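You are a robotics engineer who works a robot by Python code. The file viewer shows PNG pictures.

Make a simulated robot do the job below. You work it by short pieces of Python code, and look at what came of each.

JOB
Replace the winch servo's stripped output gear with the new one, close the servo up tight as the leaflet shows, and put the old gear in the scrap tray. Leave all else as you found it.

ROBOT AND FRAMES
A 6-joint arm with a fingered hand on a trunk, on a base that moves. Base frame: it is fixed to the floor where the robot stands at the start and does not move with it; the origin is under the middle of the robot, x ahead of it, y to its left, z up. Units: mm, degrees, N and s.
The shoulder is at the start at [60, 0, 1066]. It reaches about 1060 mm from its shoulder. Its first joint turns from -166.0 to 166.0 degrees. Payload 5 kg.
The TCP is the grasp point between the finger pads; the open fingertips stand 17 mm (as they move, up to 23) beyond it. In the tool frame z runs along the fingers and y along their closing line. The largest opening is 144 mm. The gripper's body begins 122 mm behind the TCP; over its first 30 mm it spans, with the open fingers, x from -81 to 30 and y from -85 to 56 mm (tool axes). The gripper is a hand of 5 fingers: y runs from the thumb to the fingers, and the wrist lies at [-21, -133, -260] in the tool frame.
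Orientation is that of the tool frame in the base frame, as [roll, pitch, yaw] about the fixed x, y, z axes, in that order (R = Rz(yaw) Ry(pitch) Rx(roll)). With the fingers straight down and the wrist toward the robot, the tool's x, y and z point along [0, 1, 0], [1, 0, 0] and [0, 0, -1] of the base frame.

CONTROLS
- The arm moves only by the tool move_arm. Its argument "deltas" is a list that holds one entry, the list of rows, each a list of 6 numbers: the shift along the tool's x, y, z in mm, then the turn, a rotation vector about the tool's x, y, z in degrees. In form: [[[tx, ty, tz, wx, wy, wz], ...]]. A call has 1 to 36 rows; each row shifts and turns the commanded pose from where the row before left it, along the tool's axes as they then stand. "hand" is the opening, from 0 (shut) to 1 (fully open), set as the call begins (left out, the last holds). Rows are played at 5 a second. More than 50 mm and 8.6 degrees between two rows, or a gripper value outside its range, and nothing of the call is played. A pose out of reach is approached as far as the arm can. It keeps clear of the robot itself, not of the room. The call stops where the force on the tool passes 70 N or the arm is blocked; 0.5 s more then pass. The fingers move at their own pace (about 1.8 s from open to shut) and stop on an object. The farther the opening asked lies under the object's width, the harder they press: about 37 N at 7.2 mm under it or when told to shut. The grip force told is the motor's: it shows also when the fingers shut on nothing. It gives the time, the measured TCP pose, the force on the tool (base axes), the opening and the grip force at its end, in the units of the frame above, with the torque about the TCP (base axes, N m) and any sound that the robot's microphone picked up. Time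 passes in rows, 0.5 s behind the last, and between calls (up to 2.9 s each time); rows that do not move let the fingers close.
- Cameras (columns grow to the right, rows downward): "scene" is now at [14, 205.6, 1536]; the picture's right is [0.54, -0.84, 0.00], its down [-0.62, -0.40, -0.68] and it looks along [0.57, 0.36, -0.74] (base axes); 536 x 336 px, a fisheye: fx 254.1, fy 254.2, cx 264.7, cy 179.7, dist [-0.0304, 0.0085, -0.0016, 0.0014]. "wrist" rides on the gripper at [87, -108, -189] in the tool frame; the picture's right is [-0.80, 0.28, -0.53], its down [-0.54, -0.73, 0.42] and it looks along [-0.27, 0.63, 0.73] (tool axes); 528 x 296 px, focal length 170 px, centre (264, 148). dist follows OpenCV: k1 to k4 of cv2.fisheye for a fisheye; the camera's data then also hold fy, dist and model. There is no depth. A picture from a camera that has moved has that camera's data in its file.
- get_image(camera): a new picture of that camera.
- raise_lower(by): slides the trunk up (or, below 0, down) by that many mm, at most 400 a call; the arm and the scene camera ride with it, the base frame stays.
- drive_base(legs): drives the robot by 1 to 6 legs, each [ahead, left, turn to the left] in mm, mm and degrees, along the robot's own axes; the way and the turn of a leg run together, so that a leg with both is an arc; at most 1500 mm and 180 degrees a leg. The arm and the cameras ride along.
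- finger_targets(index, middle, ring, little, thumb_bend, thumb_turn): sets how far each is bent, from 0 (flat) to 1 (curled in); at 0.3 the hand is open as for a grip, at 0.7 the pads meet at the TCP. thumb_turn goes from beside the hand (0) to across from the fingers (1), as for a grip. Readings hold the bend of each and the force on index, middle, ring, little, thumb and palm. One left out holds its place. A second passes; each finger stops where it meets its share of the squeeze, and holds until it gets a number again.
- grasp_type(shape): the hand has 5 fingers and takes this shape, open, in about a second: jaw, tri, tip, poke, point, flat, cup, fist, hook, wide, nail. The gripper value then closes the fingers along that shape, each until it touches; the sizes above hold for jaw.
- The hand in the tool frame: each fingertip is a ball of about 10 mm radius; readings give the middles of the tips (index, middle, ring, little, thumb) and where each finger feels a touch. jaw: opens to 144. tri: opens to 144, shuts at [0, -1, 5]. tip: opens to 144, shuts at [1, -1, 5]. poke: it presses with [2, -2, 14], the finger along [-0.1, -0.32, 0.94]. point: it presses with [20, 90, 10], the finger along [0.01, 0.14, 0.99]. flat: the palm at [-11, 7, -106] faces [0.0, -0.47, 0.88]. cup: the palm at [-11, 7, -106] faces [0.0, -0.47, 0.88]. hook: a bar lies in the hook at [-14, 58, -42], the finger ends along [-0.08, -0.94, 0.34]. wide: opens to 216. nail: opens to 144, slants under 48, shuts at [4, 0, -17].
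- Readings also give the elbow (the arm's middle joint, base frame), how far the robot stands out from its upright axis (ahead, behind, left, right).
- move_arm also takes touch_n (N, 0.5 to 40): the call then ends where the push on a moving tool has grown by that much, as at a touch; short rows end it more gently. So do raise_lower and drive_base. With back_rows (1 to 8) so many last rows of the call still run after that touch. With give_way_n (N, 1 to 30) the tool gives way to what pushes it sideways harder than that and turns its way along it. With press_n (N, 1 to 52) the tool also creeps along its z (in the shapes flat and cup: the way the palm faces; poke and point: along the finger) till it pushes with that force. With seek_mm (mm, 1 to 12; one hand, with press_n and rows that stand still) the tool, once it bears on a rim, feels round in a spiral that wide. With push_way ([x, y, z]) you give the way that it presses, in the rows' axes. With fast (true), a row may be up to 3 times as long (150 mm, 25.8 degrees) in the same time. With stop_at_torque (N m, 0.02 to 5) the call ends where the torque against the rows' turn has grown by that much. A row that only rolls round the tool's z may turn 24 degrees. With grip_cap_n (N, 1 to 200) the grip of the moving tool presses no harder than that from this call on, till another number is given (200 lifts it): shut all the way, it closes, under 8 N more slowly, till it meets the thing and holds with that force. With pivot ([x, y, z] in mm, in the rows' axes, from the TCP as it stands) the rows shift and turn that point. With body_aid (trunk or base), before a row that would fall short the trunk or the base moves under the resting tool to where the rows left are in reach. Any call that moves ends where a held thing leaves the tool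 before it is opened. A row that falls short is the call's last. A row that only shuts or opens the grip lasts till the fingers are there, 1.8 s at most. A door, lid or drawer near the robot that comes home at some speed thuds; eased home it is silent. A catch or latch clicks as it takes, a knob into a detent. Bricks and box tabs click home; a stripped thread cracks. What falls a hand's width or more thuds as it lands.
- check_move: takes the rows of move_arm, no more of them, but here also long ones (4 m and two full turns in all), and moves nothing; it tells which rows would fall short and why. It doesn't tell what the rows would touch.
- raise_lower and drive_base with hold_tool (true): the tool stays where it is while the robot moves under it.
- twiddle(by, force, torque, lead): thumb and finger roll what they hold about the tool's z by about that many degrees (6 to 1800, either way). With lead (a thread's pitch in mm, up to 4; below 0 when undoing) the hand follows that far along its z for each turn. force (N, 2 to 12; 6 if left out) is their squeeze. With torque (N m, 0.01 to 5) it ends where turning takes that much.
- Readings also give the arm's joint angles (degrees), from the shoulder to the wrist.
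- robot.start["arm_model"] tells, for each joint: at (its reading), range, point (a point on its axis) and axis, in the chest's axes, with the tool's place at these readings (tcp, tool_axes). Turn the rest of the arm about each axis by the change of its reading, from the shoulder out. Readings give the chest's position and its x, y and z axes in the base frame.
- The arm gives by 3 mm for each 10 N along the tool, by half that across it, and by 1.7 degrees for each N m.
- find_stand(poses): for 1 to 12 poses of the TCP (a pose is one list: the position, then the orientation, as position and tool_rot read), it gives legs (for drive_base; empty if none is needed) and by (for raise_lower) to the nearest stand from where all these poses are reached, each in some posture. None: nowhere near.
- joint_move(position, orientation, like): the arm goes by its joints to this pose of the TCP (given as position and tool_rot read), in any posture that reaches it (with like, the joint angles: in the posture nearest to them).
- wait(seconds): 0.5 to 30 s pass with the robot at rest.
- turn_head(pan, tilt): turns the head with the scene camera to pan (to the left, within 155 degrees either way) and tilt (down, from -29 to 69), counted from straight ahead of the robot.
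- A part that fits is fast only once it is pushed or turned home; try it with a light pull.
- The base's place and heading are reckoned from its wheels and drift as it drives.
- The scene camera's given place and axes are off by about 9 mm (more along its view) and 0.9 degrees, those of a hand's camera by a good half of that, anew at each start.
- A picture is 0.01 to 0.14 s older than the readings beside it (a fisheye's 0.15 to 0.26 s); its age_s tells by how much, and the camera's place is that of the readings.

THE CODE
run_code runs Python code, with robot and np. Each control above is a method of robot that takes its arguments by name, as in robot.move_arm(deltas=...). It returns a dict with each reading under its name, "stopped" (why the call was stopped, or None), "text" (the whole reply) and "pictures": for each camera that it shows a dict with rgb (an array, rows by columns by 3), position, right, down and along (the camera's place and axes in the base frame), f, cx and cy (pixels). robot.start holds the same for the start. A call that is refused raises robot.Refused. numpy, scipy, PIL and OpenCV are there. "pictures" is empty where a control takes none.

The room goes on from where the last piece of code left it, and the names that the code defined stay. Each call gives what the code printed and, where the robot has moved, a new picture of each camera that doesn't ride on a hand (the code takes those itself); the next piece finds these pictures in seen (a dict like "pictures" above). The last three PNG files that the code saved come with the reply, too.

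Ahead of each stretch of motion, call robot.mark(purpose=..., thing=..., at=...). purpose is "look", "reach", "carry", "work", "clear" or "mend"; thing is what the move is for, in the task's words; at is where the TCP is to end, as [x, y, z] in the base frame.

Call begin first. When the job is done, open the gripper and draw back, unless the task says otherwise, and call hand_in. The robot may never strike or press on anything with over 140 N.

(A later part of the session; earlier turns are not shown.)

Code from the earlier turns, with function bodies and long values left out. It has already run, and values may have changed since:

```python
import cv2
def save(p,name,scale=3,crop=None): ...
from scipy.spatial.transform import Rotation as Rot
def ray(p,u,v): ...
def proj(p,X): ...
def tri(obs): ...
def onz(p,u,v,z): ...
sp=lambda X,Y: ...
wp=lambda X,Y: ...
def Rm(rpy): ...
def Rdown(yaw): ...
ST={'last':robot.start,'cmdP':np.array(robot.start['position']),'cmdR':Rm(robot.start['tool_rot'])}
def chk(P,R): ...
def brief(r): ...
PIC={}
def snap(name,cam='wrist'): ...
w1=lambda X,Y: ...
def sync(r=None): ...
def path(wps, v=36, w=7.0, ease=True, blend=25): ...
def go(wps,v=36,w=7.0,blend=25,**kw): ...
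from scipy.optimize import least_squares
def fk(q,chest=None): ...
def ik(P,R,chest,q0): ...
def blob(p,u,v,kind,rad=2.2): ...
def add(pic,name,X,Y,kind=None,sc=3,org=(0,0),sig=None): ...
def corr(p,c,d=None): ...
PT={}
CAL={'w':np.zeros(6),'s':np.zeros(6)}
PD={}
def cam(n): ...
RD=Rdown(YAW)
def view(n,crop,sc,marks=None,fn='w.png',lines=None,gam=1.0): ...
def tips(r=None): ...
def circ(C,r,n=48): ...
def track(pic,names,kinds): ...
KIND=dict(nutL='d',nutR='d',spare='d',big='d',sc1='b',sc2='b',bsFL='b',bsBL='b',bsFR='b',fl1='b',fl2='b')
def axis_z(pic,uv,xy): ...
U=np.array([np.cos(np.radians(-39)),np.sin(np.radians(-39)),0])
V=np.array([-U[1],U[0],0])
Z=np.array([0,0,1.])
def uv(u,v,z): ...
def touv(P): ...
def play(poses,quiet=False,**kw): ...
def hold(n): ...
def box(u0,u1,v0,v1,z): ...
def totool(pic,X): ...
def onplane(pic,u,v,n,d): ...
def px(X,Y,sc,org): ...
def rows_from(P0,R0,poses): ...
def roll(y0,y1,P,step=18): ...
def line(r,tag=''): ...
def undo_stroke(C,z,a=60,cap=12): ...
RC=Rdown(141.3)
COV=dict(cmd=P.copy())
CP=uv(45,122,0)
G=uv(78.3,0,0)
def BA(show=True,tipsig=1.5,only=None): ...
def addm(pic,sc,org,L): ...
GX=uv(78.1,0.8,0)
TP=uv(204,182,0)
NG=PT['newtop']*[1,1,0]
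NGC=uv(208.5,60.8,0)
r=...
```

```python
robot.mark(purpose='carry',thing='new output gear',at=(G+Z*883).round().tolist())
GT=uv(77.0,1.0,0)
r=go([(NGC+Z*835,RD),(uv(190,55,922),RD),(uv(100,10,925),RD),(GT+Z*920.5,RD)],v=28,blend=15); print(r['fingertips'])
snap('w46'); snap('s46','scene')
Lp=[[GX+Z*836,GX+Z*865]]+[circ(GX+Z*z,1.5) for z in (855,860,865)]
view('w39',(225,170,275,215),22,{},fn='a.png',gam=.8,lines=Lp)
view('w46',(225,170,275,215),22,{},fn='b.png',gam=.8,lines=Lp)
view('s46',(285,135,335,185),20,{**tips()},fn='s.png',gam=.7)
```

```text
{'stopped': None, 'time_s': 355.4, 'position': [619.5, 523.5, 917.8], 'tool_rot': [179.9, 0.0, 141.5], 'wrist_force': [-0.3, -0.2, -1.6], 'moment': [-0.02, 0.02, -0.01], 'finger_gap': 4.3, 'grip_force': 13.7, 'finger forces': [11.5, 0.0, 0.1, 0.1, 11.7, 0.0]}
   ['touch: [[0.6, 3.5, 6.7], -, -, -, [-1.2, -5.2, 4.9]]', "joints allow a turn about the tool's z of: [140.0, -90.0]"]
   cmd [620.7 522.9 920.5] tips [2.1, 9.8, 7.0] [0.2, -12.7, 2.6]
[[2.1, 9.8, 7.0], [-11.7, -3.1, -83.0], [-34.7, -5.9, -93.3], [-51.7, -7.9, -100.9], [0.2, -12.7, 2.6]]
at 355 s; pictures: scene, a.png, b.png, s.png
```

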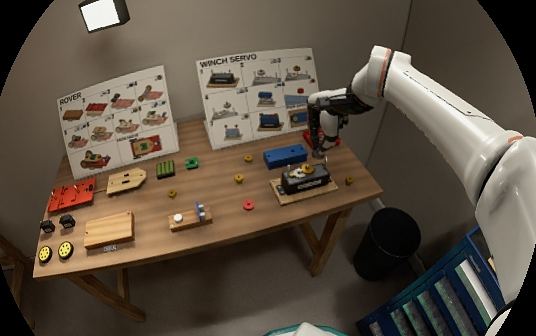

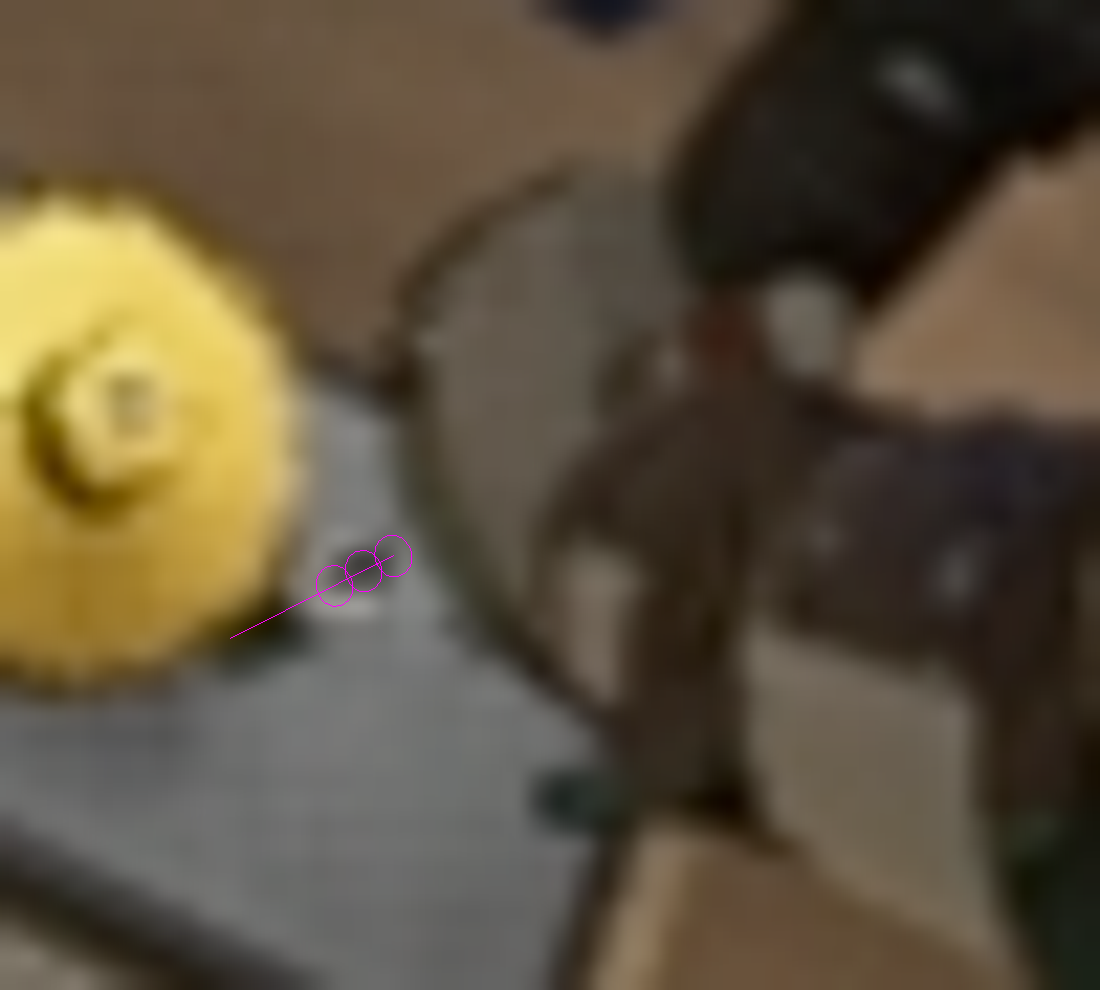

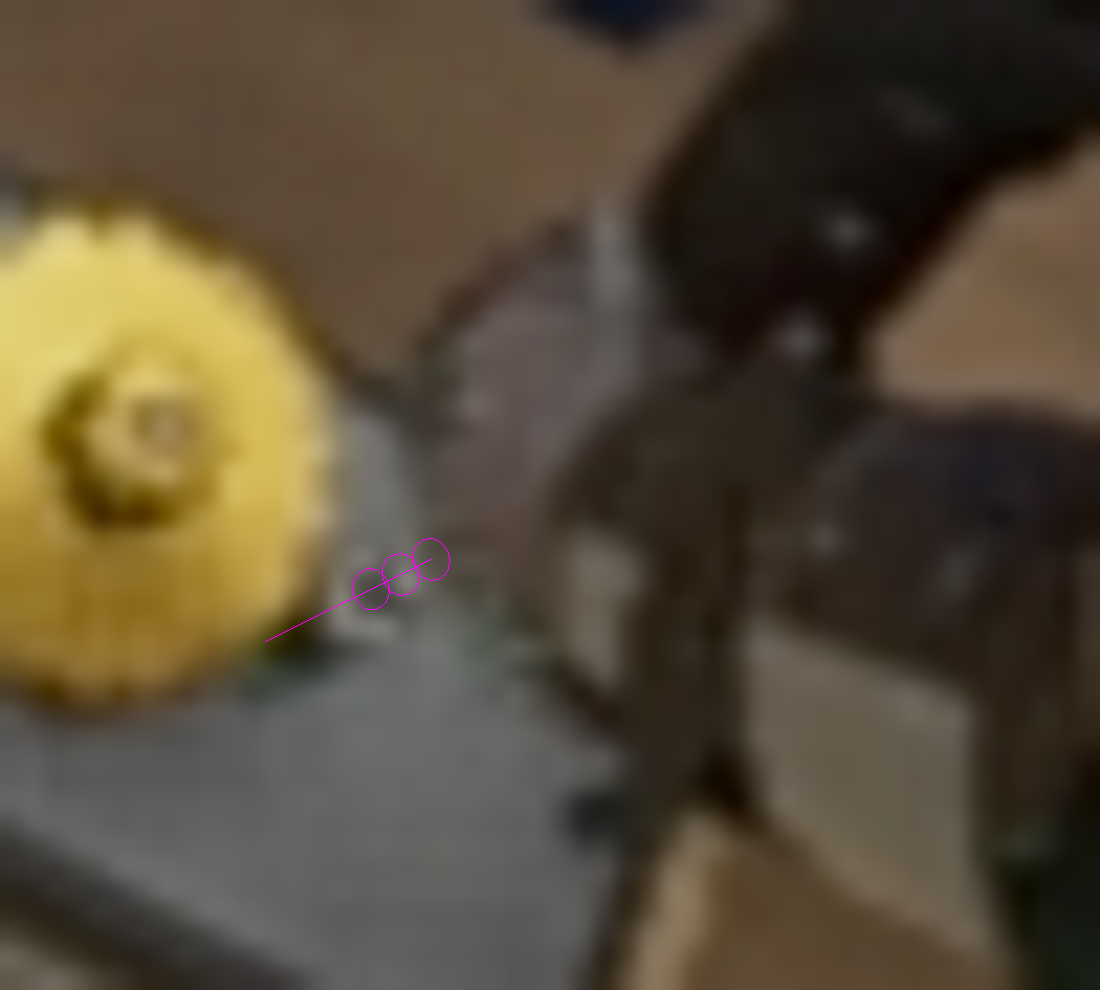

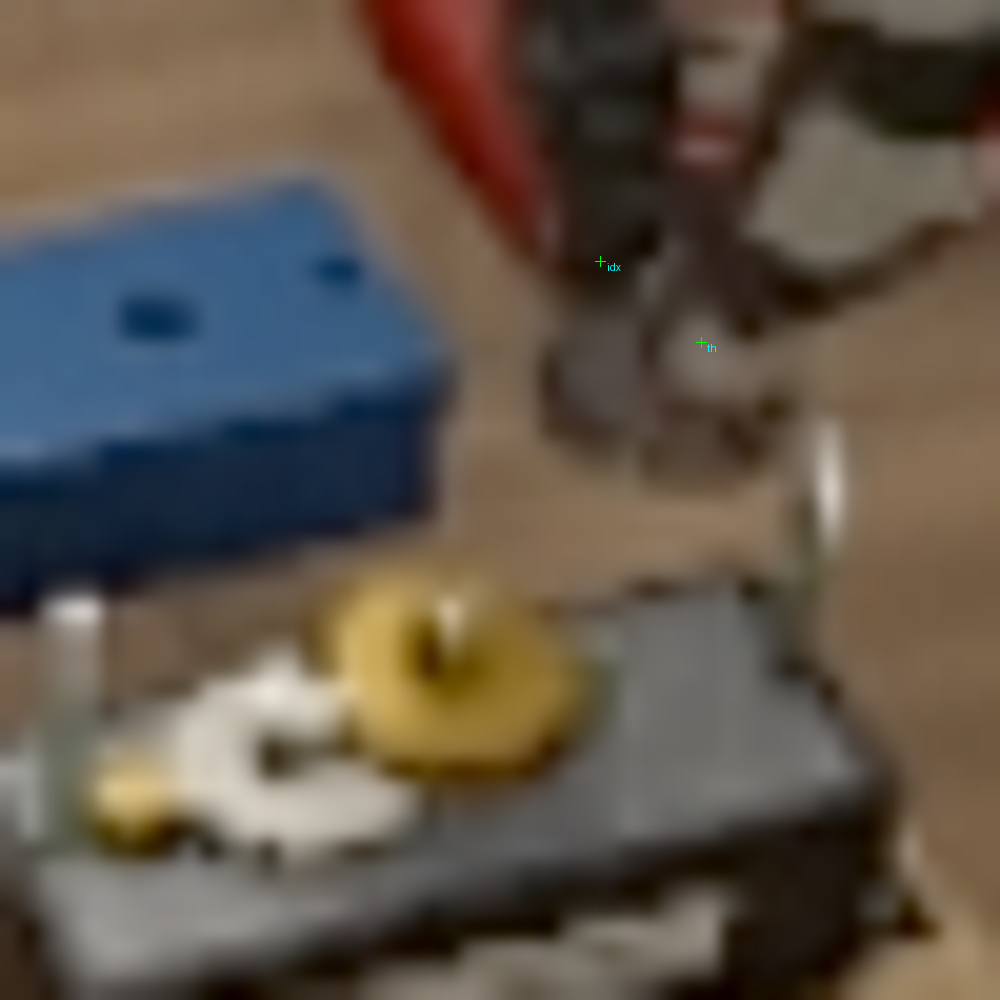

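```python
def gray(n): return cv2.cvtColor(PIC[n]['rgb'],cv2.COLOR_RGB2GRAY).astype(np.float32)
def locate(pic,names,verbose=True,rad=2.4):
    # pose correction of one picture from known features
    PD.pop(pic,None); obs={}
    def mk(x):
        d=x.copy(); d[:3]+=np.cross(np.radians(d[3:]),PIC[pic]['position']-np.array(PIC[pic]['tcp'])); return d
    x=np.zeros(6)
    for it in range(2):
        for n in names:
            u,v=proj(corr(PIC[pic],CAL['w'],mk(x)),PT[n])[0]
            if 4<u<523 and 4<v<291: obs[n]=blob(PIC[pic],u,v,KIND[n],rad)
        ns=list(obs)
        f=lambda x:np.r_[((proj(corr(PIC[pic],CAL['w'],mk(x)),[PT[n] for n in ns])-[obs[n] for n in ns])/.3).ravel(),x/[1,1,1,.1,.1,.1]]
        o=least_squares(f,x,loss='soft_l1'); x=o.x
    PD[pic]=mk(x); T=np.array(PIC[pic]['tcp'])+x[:3]; PIC[pic]['true']=T
    if verbose: print(pic,'read',touv(PIC[pic]['tcp']),'vis',touv(T),'res',dict(zip(ns,(np.hypot(*o.fun[:-6].reshape(-1,2).T)*.3).round(1).tolist())))
    return T
KIND.update(hL='d',hS='d',hR='d',nut1='d',nut2='d',studL='b',studR='b',pinB='b',bsBR='b',fl3='b',fl4='b',hornT='d')
for p in ['w37','w38','w39','w46']: locate(p,['bsBL','bsFL','fl1','fl2','bsFR','hS','hL','nut1','nut2','studL'])
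def gearview(p,C,fn,tilt=None):
    view(p,(232,168,277,208),26,{},fn=fn,gam=.6,lines=[circ(C,17.2),circ(C-Z*6,17.2),circ(C+Z*17,3.5)])
gearview('w38',GX+Z*863.7,'a.png')
gearview('w39',GX+Z*(863.7+PIC['w39']['true'][2]-PIC['w38']['true'][2]),'b.png')
T=PIC['w46']['true']; C=T+Rm(PIC['w46']['rot'])@np.array([-.5,-1,18.6]); print(touv(C))
gearview('w46',C,'c.png')
```

```text
w37 read [ 79.6  -0.8 878.9] vis [ 80.    0.6 880. ] res {'bsBL': 0.0, 'bsFL': 0.1, 'fl1': 0.4, 'fl2': 0.6, 'bsFR': 0.3, 'hS': 0.1, 'hL': 0.6, 'nut1': 0.2, 'nut2': 0.2, 'studL': 0.2}
w38 read [ 78.4  -1.2 880.1] vis [ 78.8  -0.5 880.2] res {'bsBL': 0.0, 'bsFL': 0.3, 'fl1': 0.4, 'fl2': 0.1, 'bsFR': 0.2, 'hS': 0.2, 'hL': 0.5, 'nut1': 0.1, 'nut2': 0.4, 'studL': 0.0}
w39 read [ 77.4   0.4 920.9] vis [ 77.2  -0.4 920.5] res {'bsBL': 0.2, 'bsFL': 0.3, 'fl1': 0.3, 'fl2': 0.3, 'bsFR': 0.2, 'hS': 0.2, 'hL': 0.5, 'nut1': 0.1, 'nut2': 0.3, 'studL': 0.0}
w46 read [ 75.7   0.7 917.8] vis [ 75.2   0.8 918. ] res {'bsBL': 0.2, 'bsFL': 0.1, 'fl1': 0.3, 'fl2': 0.0, 'bsFR': 0.4, 'hS': 0.1, 'hL': 0.5, 'nut1': 0.1, 'nut2': 0.3, 'studL': 0.1}
[ 75.7  -0.1 899.4]
at 355 s; pictures: a.png, b.png, c.png
```

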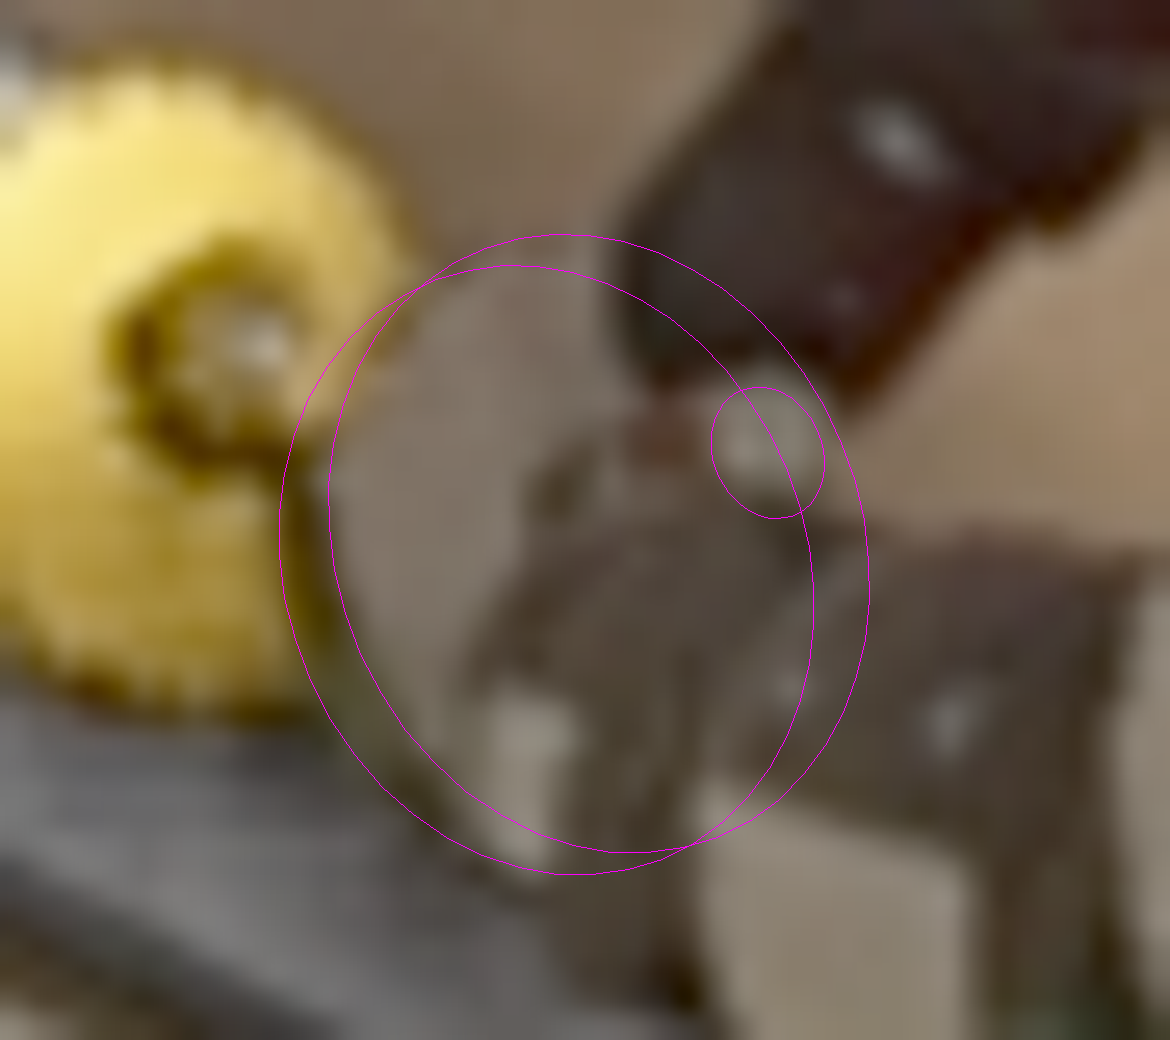

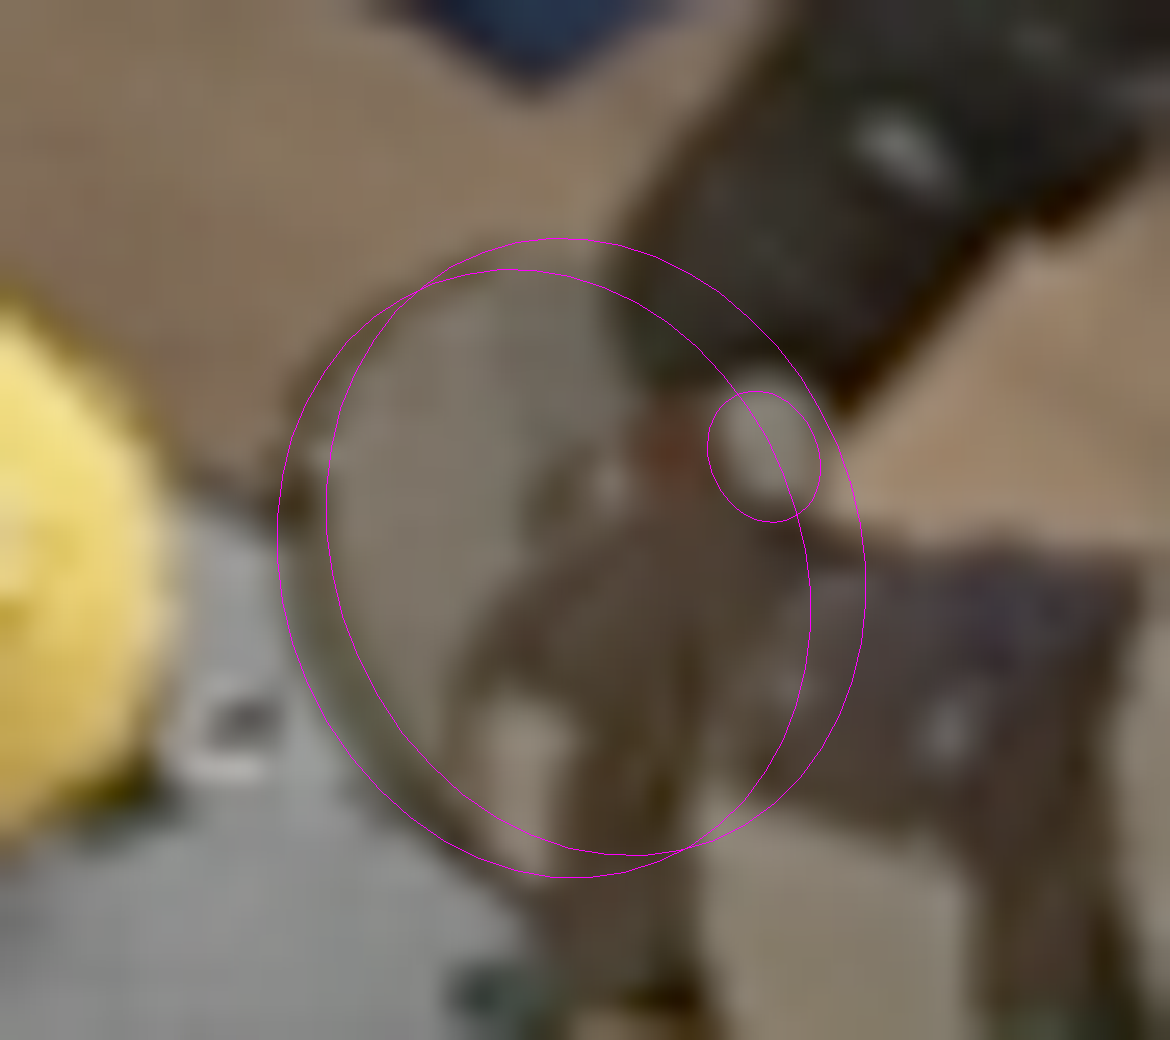

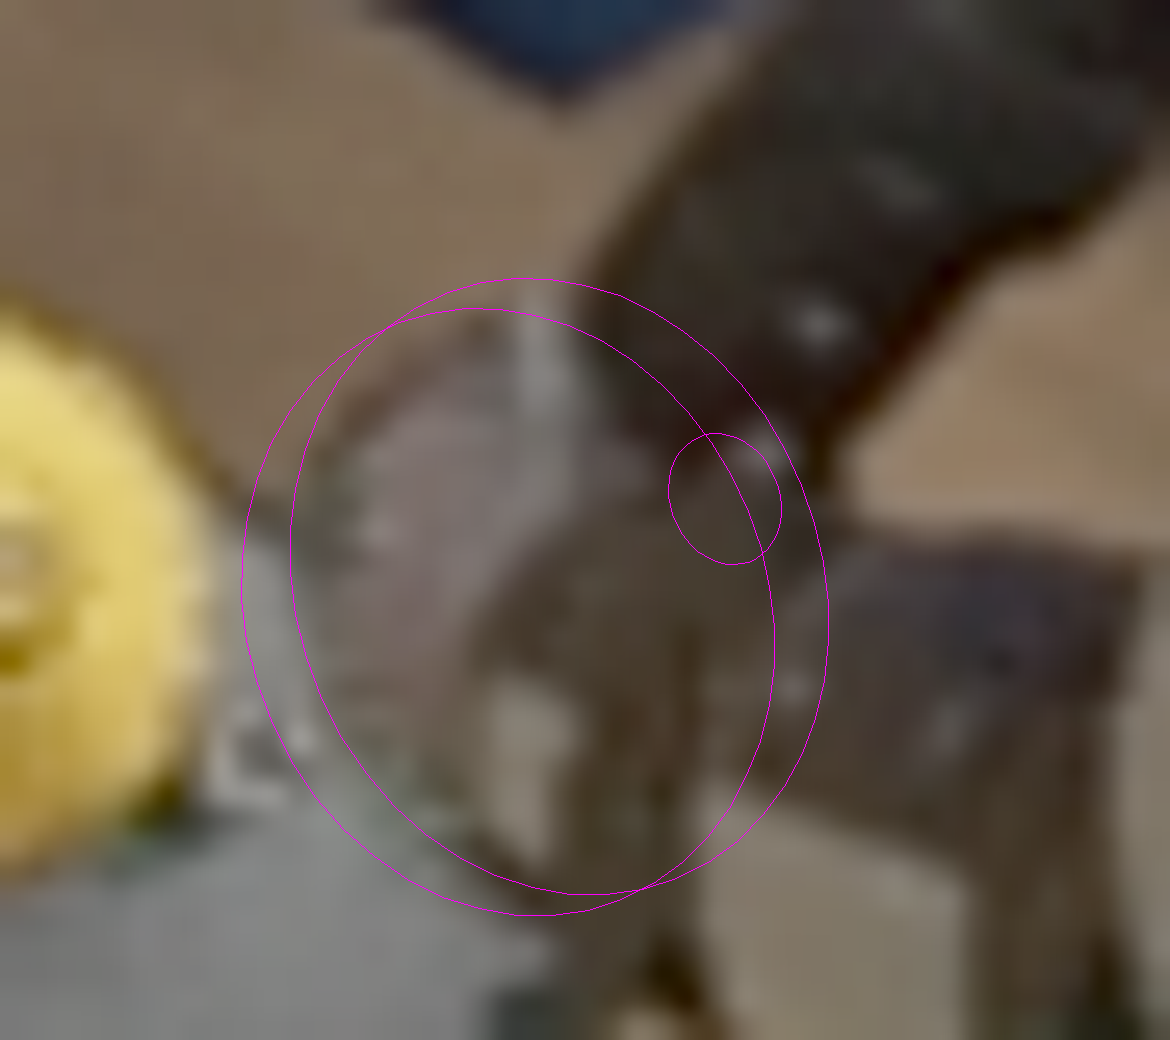

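```python
ws=[n for n in PIC if n[0]=='w']
def Acam(p): A=np.stack([p['right'],p['down'],p['along']],1); u_,_,vt=np.linalg.svd(A); return u_@vt
Ms=np.array([Rm(PIC[n]['rot']).T@(PIC[n]['position']-np.array(PIC[n]['tcp'])) for n in ws])
AM_=Rot.from_matrix([Rm(PIC[n]['rot']).T@Acam(PIC[n]) for n in ws]).mean().as_matrix(); M_=np.median(Ms,0); print(M_,Ms.std(0))
def toolpose(n,corrected=True):
    p=corr(PIC[n],np.zeros(6),PD.get(n) if corrected else None); R=Acam(p)@AM_.T; return p['position']-R@M_,R
for n in ['w37','w38','w39','w44','w45','w46']: print(n,touv(PIC[n]['tcp']),touv(toolpose(n,False)[0]),touv(toolpose(n)[0]),Rot.from_matrix(toolpose(n)[1]).as_euler('xyz',degrees=True).round(2))
print('old gear in tool',[(toolpose(n)[1].T@(GX+Z*863.7-toolpose(n)[0])).round(1) for n in ['w37','w38']])
print('new gear in tool',[(toolpose(n)[1].T@(NG+Z*789-toolpose(n)[0])).round(1) for n in ['w44','w45']])
C0=uv(78.1,.8,899.4); p=cam('w46'); print('px/mm',[(proj(p,C0+d)-proj(p,C0)).round(2) for d in (U,V,Z)])
gearview('w46',C0,'c.png')
T,R=toolpose('w46'); print(R.T@(C0-T))
T5,R5=toolpose('w45'); gearview('w45',T5+R5@(R.T@(C0-T)),'b.png')
```

```text
[  87.25643114 -107.50755622 -188.13691099] [0.897825   1.02929901 0.92853471]
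w37 [ 79.6  -0.8 878.9] [ 78.2  -2.  878.7] [ 78.6  -0.6 879.8] [179.96  -0.17 141.37]
w38 [ 78.4  -1.2 880.1] [ 78.1  -0.2 880. ] [ 78.5   0.5 880. ] [179.77  -0.1  141.41]
w39 [ 77.4   0.4 920.9] [ 78.5   1.2 921.5] [ 78.3   0.4 921. ] [179.76  -0.09 141.45]
w44 [209.4  60.8 807.1] [208.2  60.8 806.8] [208.2  60.8 806.8] [179.79  -0.08 141.4 ]
w45 [209.4  61.  807.3] [208.1  60.9 807.1] [208.1  60.9 807.1] [179.76  -0.08 141.39]
w46 [ 75.7   0.7 917.8] [ 76.3   1.  919.4] [ 75.8   1.1 919.6] [179.8   -0.03 141.39]
old gear in tool [array([ 0.4,  1.4, 16.1]), array([ 0.3,  0.2, 16.3])]
new gear in tool [array([-1.5,  0.7, 17.8]), array([-1.6,  0.6, 18.1])]
px/mm [array([[0.55, 0.33]]), array([[ 0.22, -0.6 ]]), array([[ 0.34, -0.17]])]
[-2.31063198 -0.38884265 20.24381514]
at 355 s; pictures: c.png, b.png
```

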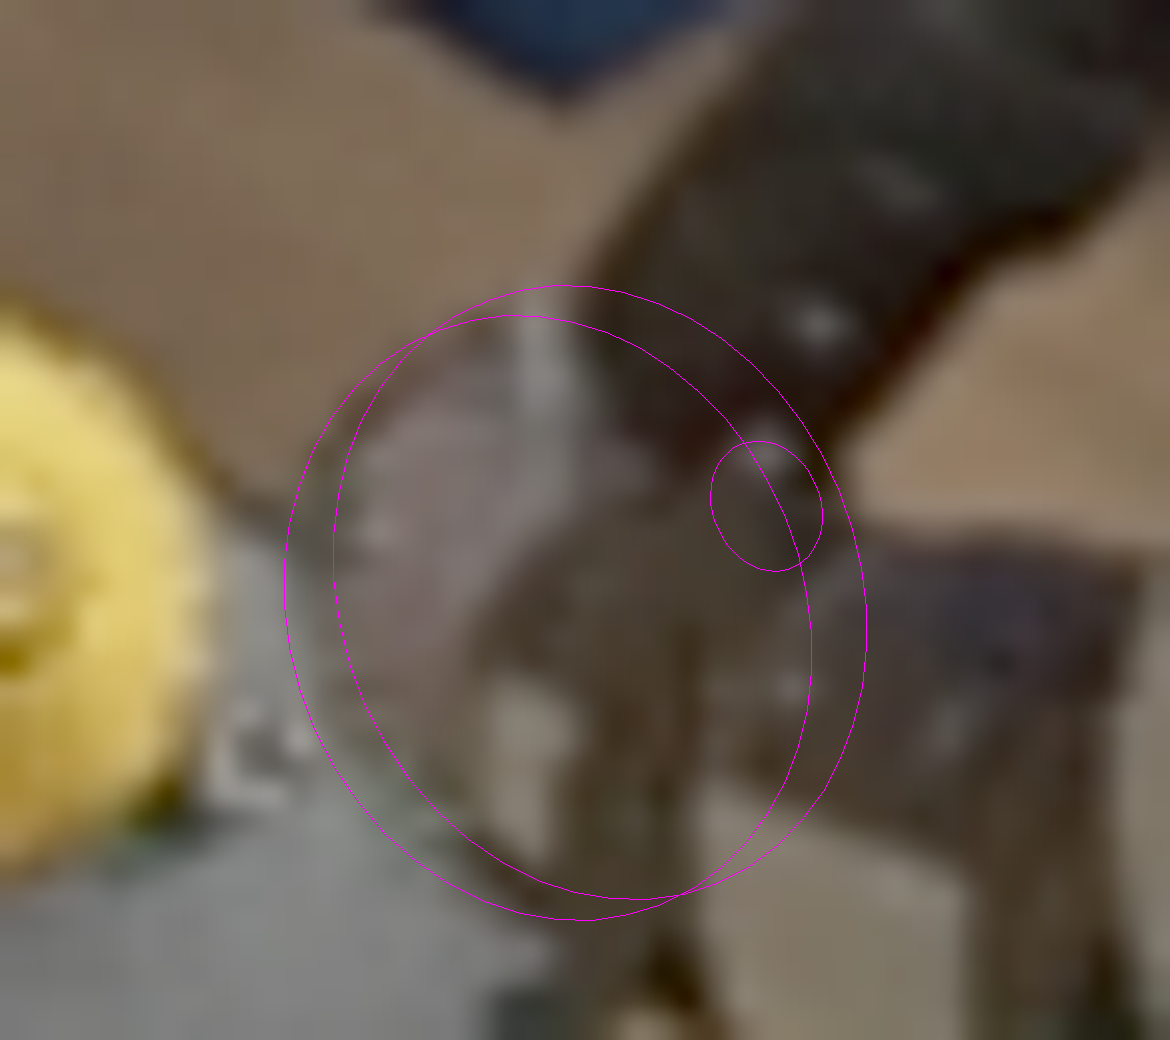

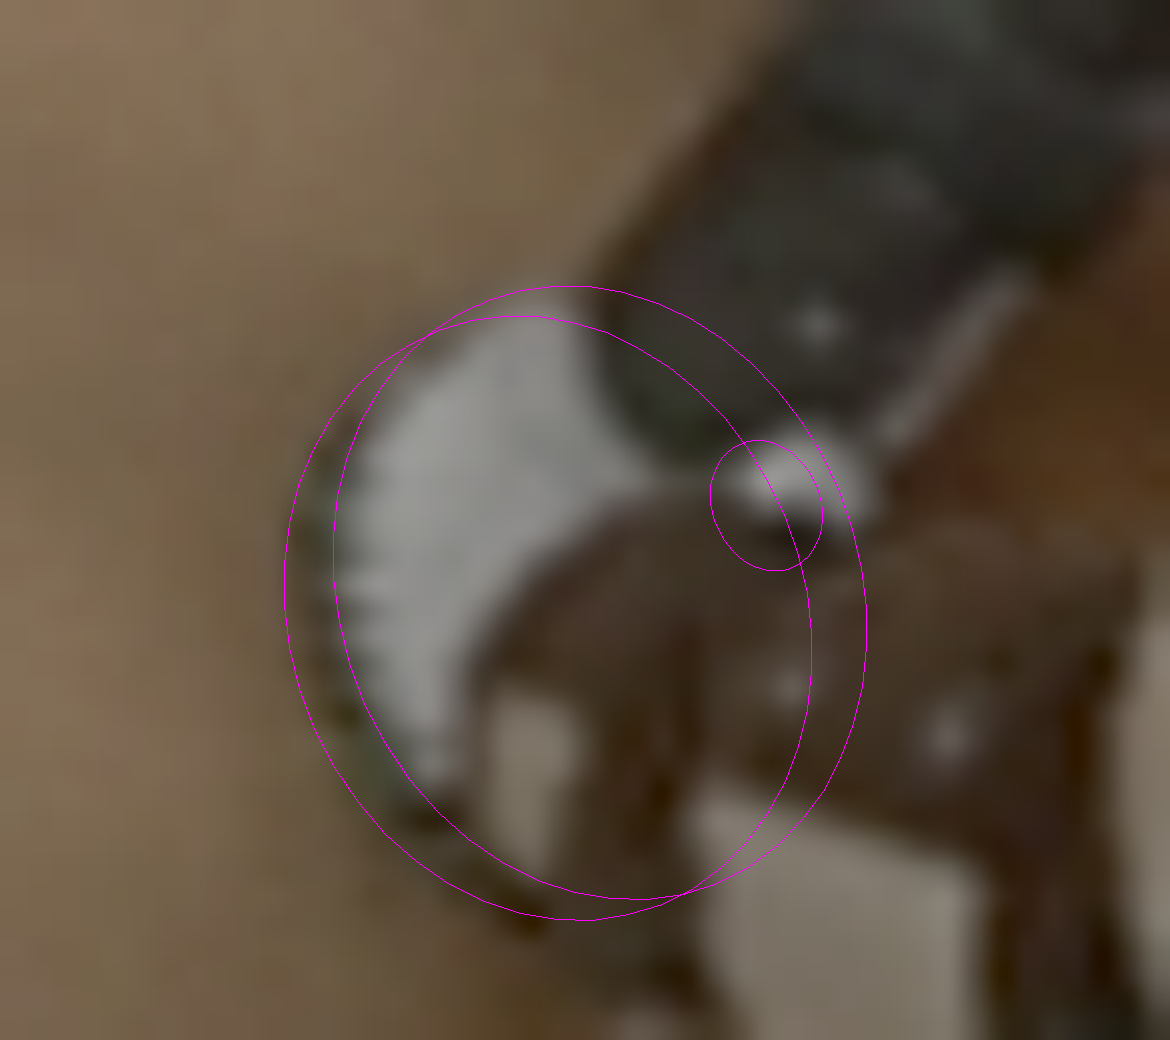

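```python
GT=uv(76.6,1.8,0)
r=go([(GT+Z*896,RD)],v=10,touch_n=3,quiet=True); line(r)
snap('w47'); FE=['bsBL','bsFL','fl1','fl2','bsFR','hS','nut1','nut2','studL']
locate('w47',FE); T,R=toolpose('w47'); C=T+R@np.array([-2.1,-1,18.5]); print(touv(T),touv(C))
gearview('w47',C,'c.png')
```

```text
None 357.0 [ 76.6   1.  895.5] [-180.0, -0.1, 141.5] F [-0.5, 0.5, -0.2] M [0.01, 0.0, 0.01] gap 4.3 ['touch: [[-0.2, 2.9, 5.7], -, -, -, [-0.5, -4.7, 4.9]]']
w47 read [ 76.6   1.  895.5] vis [ 77.    1.3 895.4] res {'bsBL': 0.2, 'bsFL': 0.3, 'fl1': 0.3, 'fl2': 0.1, 'bsFR': 0.2, 'hS': 0.2, 'nut1': 0.1, 'nut2': 0.2, 'studL': 0.1}
[ 76.1   1.3 895.6] [ 78.1   0.4 877.1]
at 357 s; pictures: scene, c.png
```

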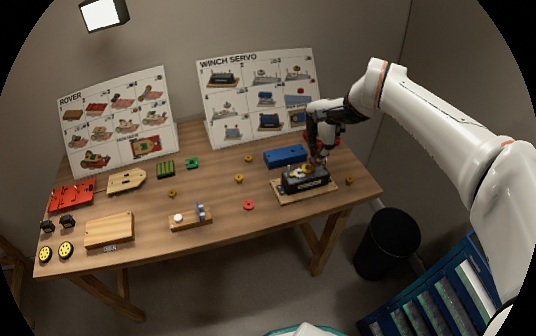

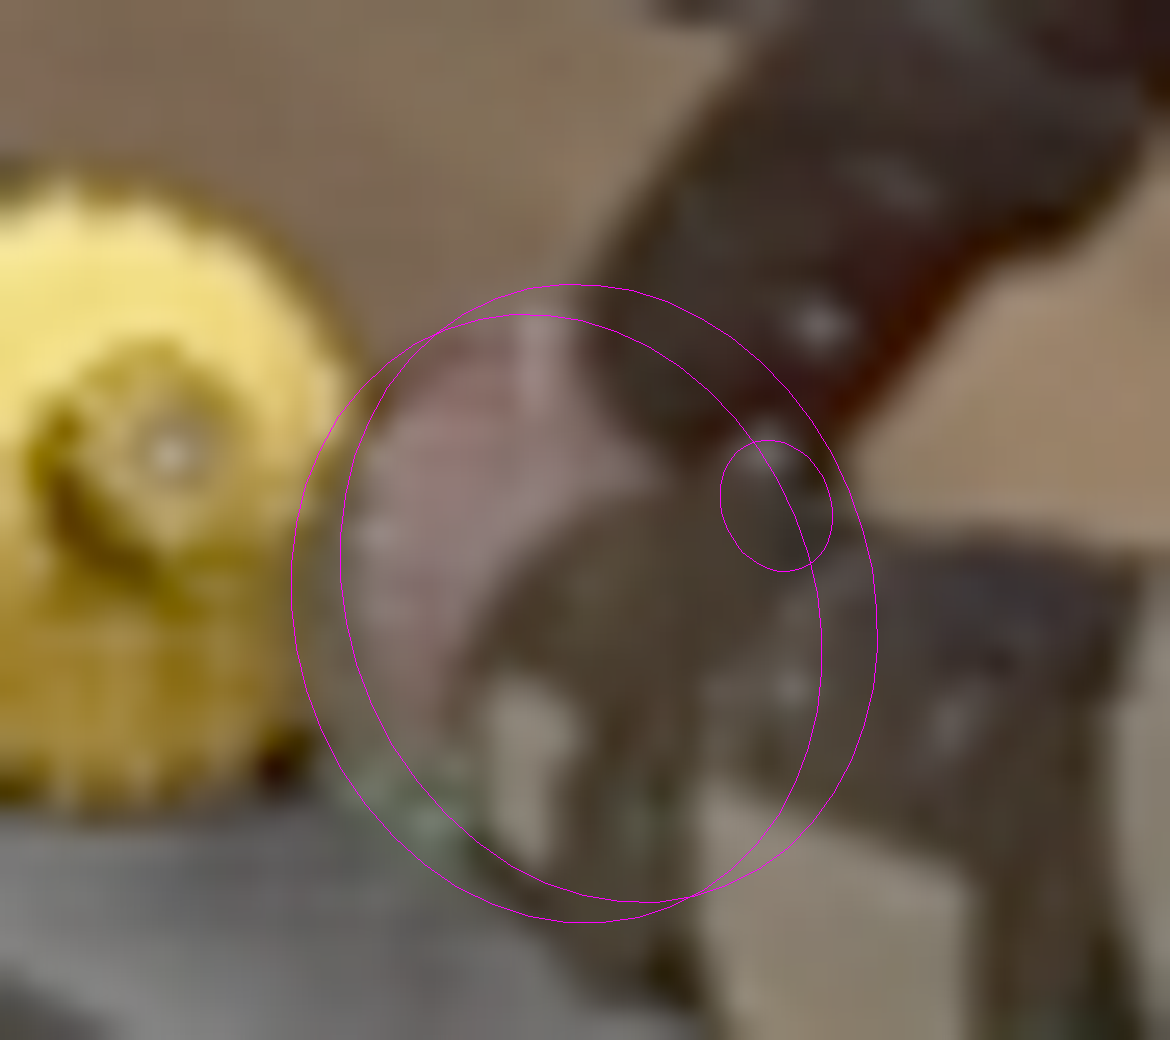

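```python
robot.mark(purpose='work',thing='new output gear',at=(G+Z*882).round().tolist())
GT=uv(76.6,2.1,0)
r=play([(GT+Z*z,RD) for z in np.arange(894.5,878.9,-1.2)],touch_n=3.5)
snap('w48'); locate('w48',FE); T,R=toolpose('w48'); C=T+R@np.array([-2.1,-1,18.5]); print(touv(T),touv(C))
gearview('w48',C,'c.png')
```

```text
{'stopped': "stopped in row 14: the force on the tool changed by as much as was asked; the commanded pose now lies on the row's line, as far along as the tool got", 'time_s': 360.2, 'position': [620.8, 525.1, 881.3], 'tool_rot': [179.9, -0.1, 141.5], 'wrist_force': [0.4, 0.3, 1.3], 'moment': [0.03, -0.03, 0.01], 'finger_gap': 3.6, 'grip_force': 14.3, 'finger forces': [12.1, 0.0, 0.1, 0.0, 11.9, 0.0]}
   ['touch: [[0.0, 2.7, 6.3], -, -, -, [-1.6, -5.5, 4.8]]', "joints allow a turn about the tool's z of: [140.0, -100.0]", "stopped in row 14: the force on the tool changed by as much as was asked; the commanded pose now lies on the row's line, as far along as the tool got"]
   cmd [621.1 524.  881.3] tips [2.1, 9.8, 7.0] [1.4, -12.9, 3.9]
w48 read [ 75.7   2.8 881.3] vis [ 75.2   2.4 881.3] res {'bsBL': 0.1, 'bsFL': 0.2, 'fl1': 0.3, 'fl2': 0.1, 'bsFR': 0.2, 'hS': 0.3, 'nut1': 0.1, 'nut2': 0.3, 'studL': 0.1}
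[ 75.6   1.8 882.3] [ 77.6   0.9 863.8]
at 360 s; pictures: scene, c.png
```

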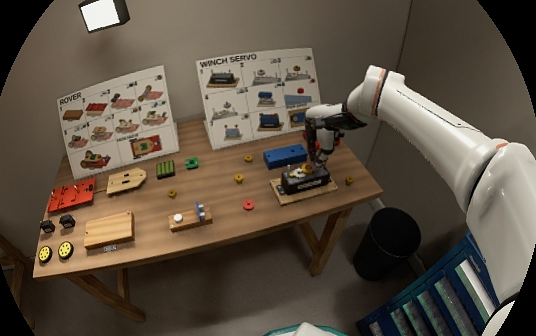

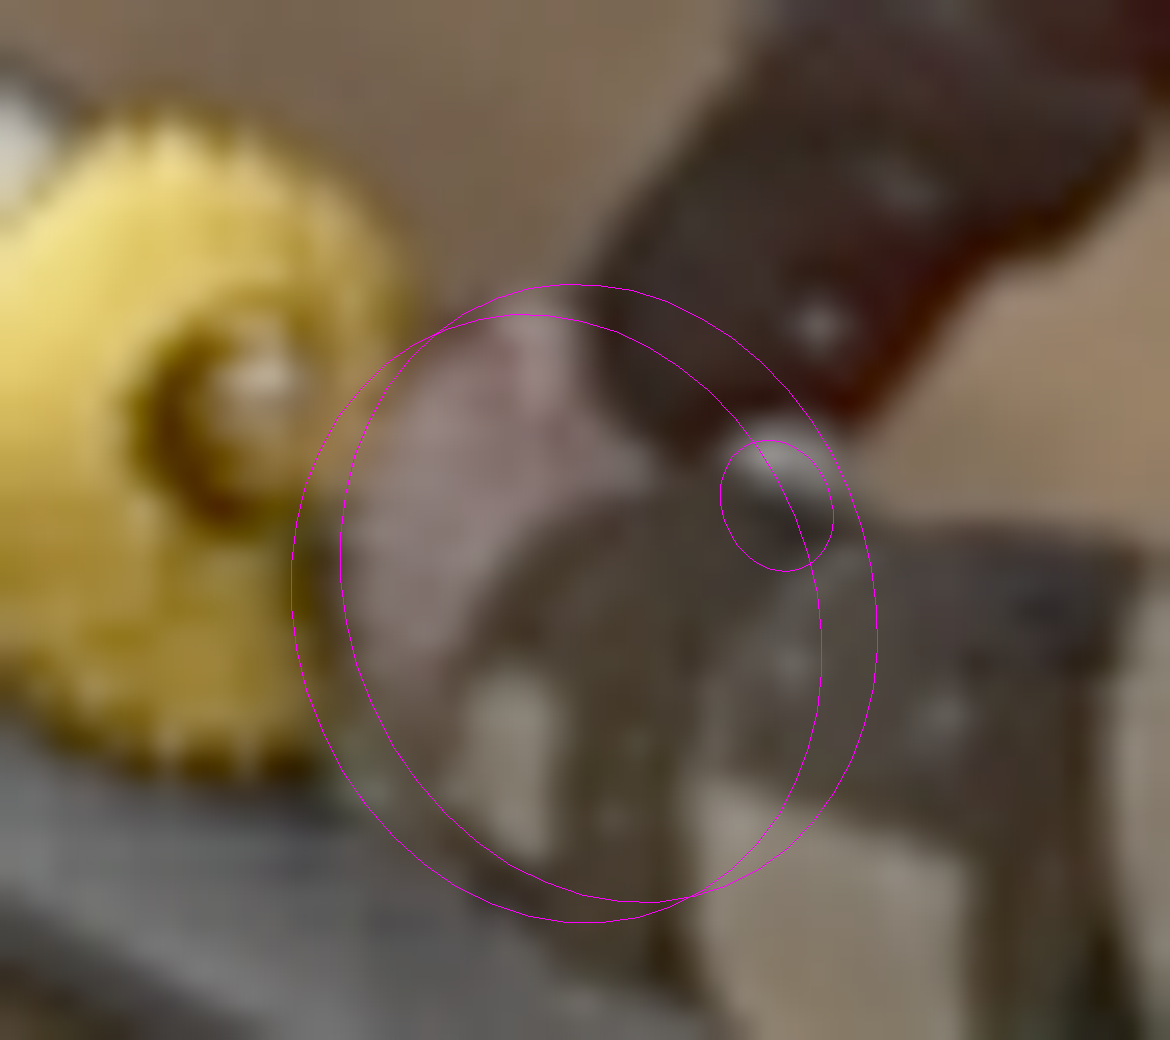

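```python
P=ST['cmdP'].copy()
r=play([(P-Z*1,RD),(P-Z*2,RD),(P-Z*2.3,RD),(P-Z*2.3,RD),(P-Z*2.3,RD)],touch_n=9)
snap('w49'); locate('w49',FE); print(touv(toolpose('w49')[0]))
robot.mark(purpose='clear',thing='new output gear',at=(G+Z*912).round().tolist())
r=play([(P,RD)]*2+path([(G+Z*912,RD)],v=16),hand=0.3,quiet=True); line(r)
snap('w50'); locate('w50',FE); snap('s50','scene')
Lg=[circ(GX+Z*863.7,17.2),circ(GX+Z*880.7,3.5)]
view('w50',(215,165,275,215),20,{},fn='a.png',gam=.7,lines=Lg)
view('w36',(215,165,275,215),20,{},fn='b.png',gam=.7,lines=Lg)
```

```text
{'stopped': None, 'time_s': 361.4, 'position': [618.7, 524.2, 881.6], 'tool_rot': [179.9, -0.1, 141.5], 'wrist_force': [0.0, -0.7, 4.0], 'moment': [-0.02, -0.02, -0.01], 'finger_gap': 3.6, 'grip_force': 13.9, 'finger forces': [12.2, 0.0, 0.0, 0.0, 12.9, 0.1]}
   ['mean force: [-0.85, -0.43, 3.67]', 'touch: [[0.0, 2.7, 6.4], -, -, -, [-0.6, -4.7, 4.9]]', "joints allow a turn about the tool's z of: [140.0, -100.0]"]
   cmd [621.1 524.  879. ] tips [2.1, 9.8, 7.0] [1.4, -12.9, 3.9]
w49 read [ 74.7   0.8 881.6] vis [ 74.    1.3 881.2] res {'bsBL': 0.1, 'bsFL': 0.2, 'fl1': 0.5, 'fl2': 0.4, 'bsFR': 0.2, 'hS': 0.3, 'nut1': 0.1, 'nut2': 0.2, 'studL': 0.0}
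[ 74.9   1.9 882.2]
 None 363.2 [ 77.2  -0.  912.7] [179.9, -0.1, 141.5] F [-0.1, 0.0, -0.3] M [0.0, 0.04, 0.0] gap 44.0 []
w50 read [ 77.2  -0.  912.7] vis [ 76.7   0.3 913.1] res {'bsBL': 0.1, 'bsFL': 0.0, 'fl1': 0.2, 'fl2': 0.1, 'bsFR': 0.1, 'hS': 0.2, 'nut1': 0.2, 'nut2': 0.1, 'studL': 0.1}
at 363 s; pictures: scene, a.png, b.png
```

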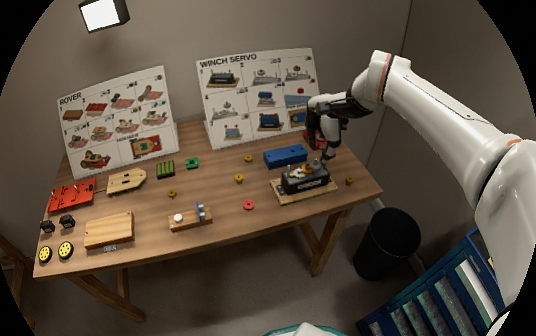

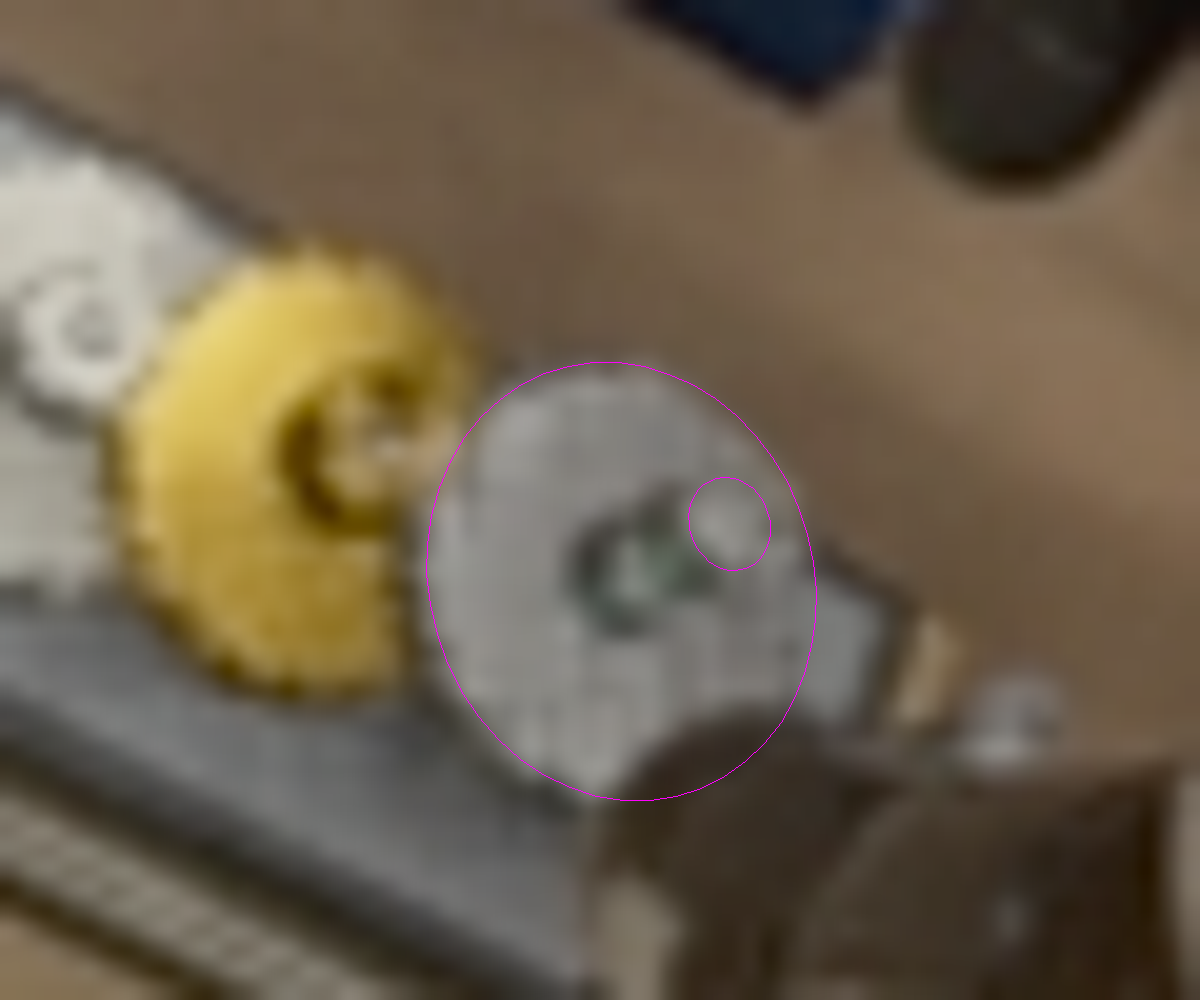

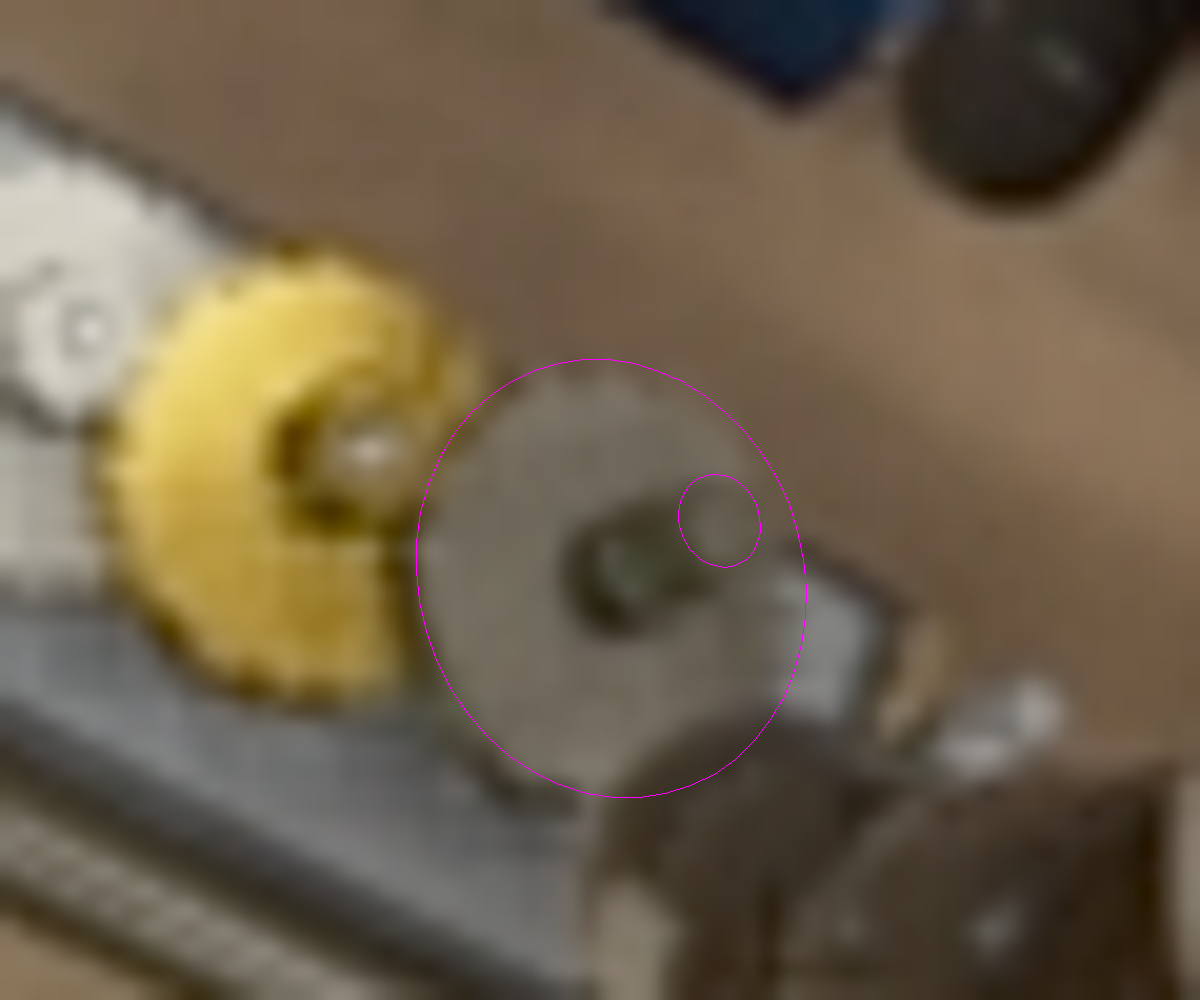

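```python
robot.mark(purpose='reach',thing='servo cover',at=COV['park'].round().tolist())
r=go([(uv(70,20,925),RD),(uv(48,112,900),RC),(CP+Z*880,RC)],v=32,hand=0.5,quiet=True); line(r)
r=robot.grasp_type(shape='tri'); ST['last']=r
r=go([(CP+Z*850,RC),(CP+Z*805.8,RC)],v=14,hand=0.48,touch_n=6,quiet=True); line(r); print(r['fingertips'])
if not r['stopped']:
    r=play(hold(3),hand=0,grip_cap_n=22)
    snap('w51')
    view('w51',(160,110,320,260),8,{**PT},fn='a.png',gam=.7)
```

```text
None 365.1 [ 45.2 120.7 880.6] [179.7, 0.1, 141.0] F [0.6, -1.3, 0.2] M [0.01, -0.07, 0.02] gap 70.6 []
 None 369.4 [ 44.4 123.1 806.8] [179.6, 0.1, 141.0] F [0.4, 0.5, 0.2] M [-0.01, 0.02, -0.02] gap 68.8 []
[[12.0, 43.5, 6.5], [-12.0, 43.9, 6.3], [-35.5, -10.6, -77.4], [-51.4, -12.3, -87.1], [-0.3, -46.7, 3.9]]
{'stopped': None, 'time_s': 371.5, 'position': [672.0, 638.5, 806.6], 'tool_rot': [179.6, 0.2, 141.0], 'wrist_force': [0.8, 0.1, -0.7], 'moment': [-0.01, -0.02, -0.01], 'finger_gap': 44.0, 'grip_force': 22.1, 'finger forces': [10.6, 10.6, 0.0, 0.0, 21.2, 0.0]}
   ['mean force: [0.12, -0.19, 0.15]', 'touch: [[11.6, 23.0, 5.2], [-13.0, 24.3, 5.3], -, -, [0.3, -25.4, 4.2]]', "joints allow a turn about the tool's z of: [120.0, -90.0]"]
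   cmd [671.9 637.1 805.8] tips [12.7, 31.2, 5.1] [-0.1, -34.4, 3.3]
at 372 s; pictures: scene, a.png
```

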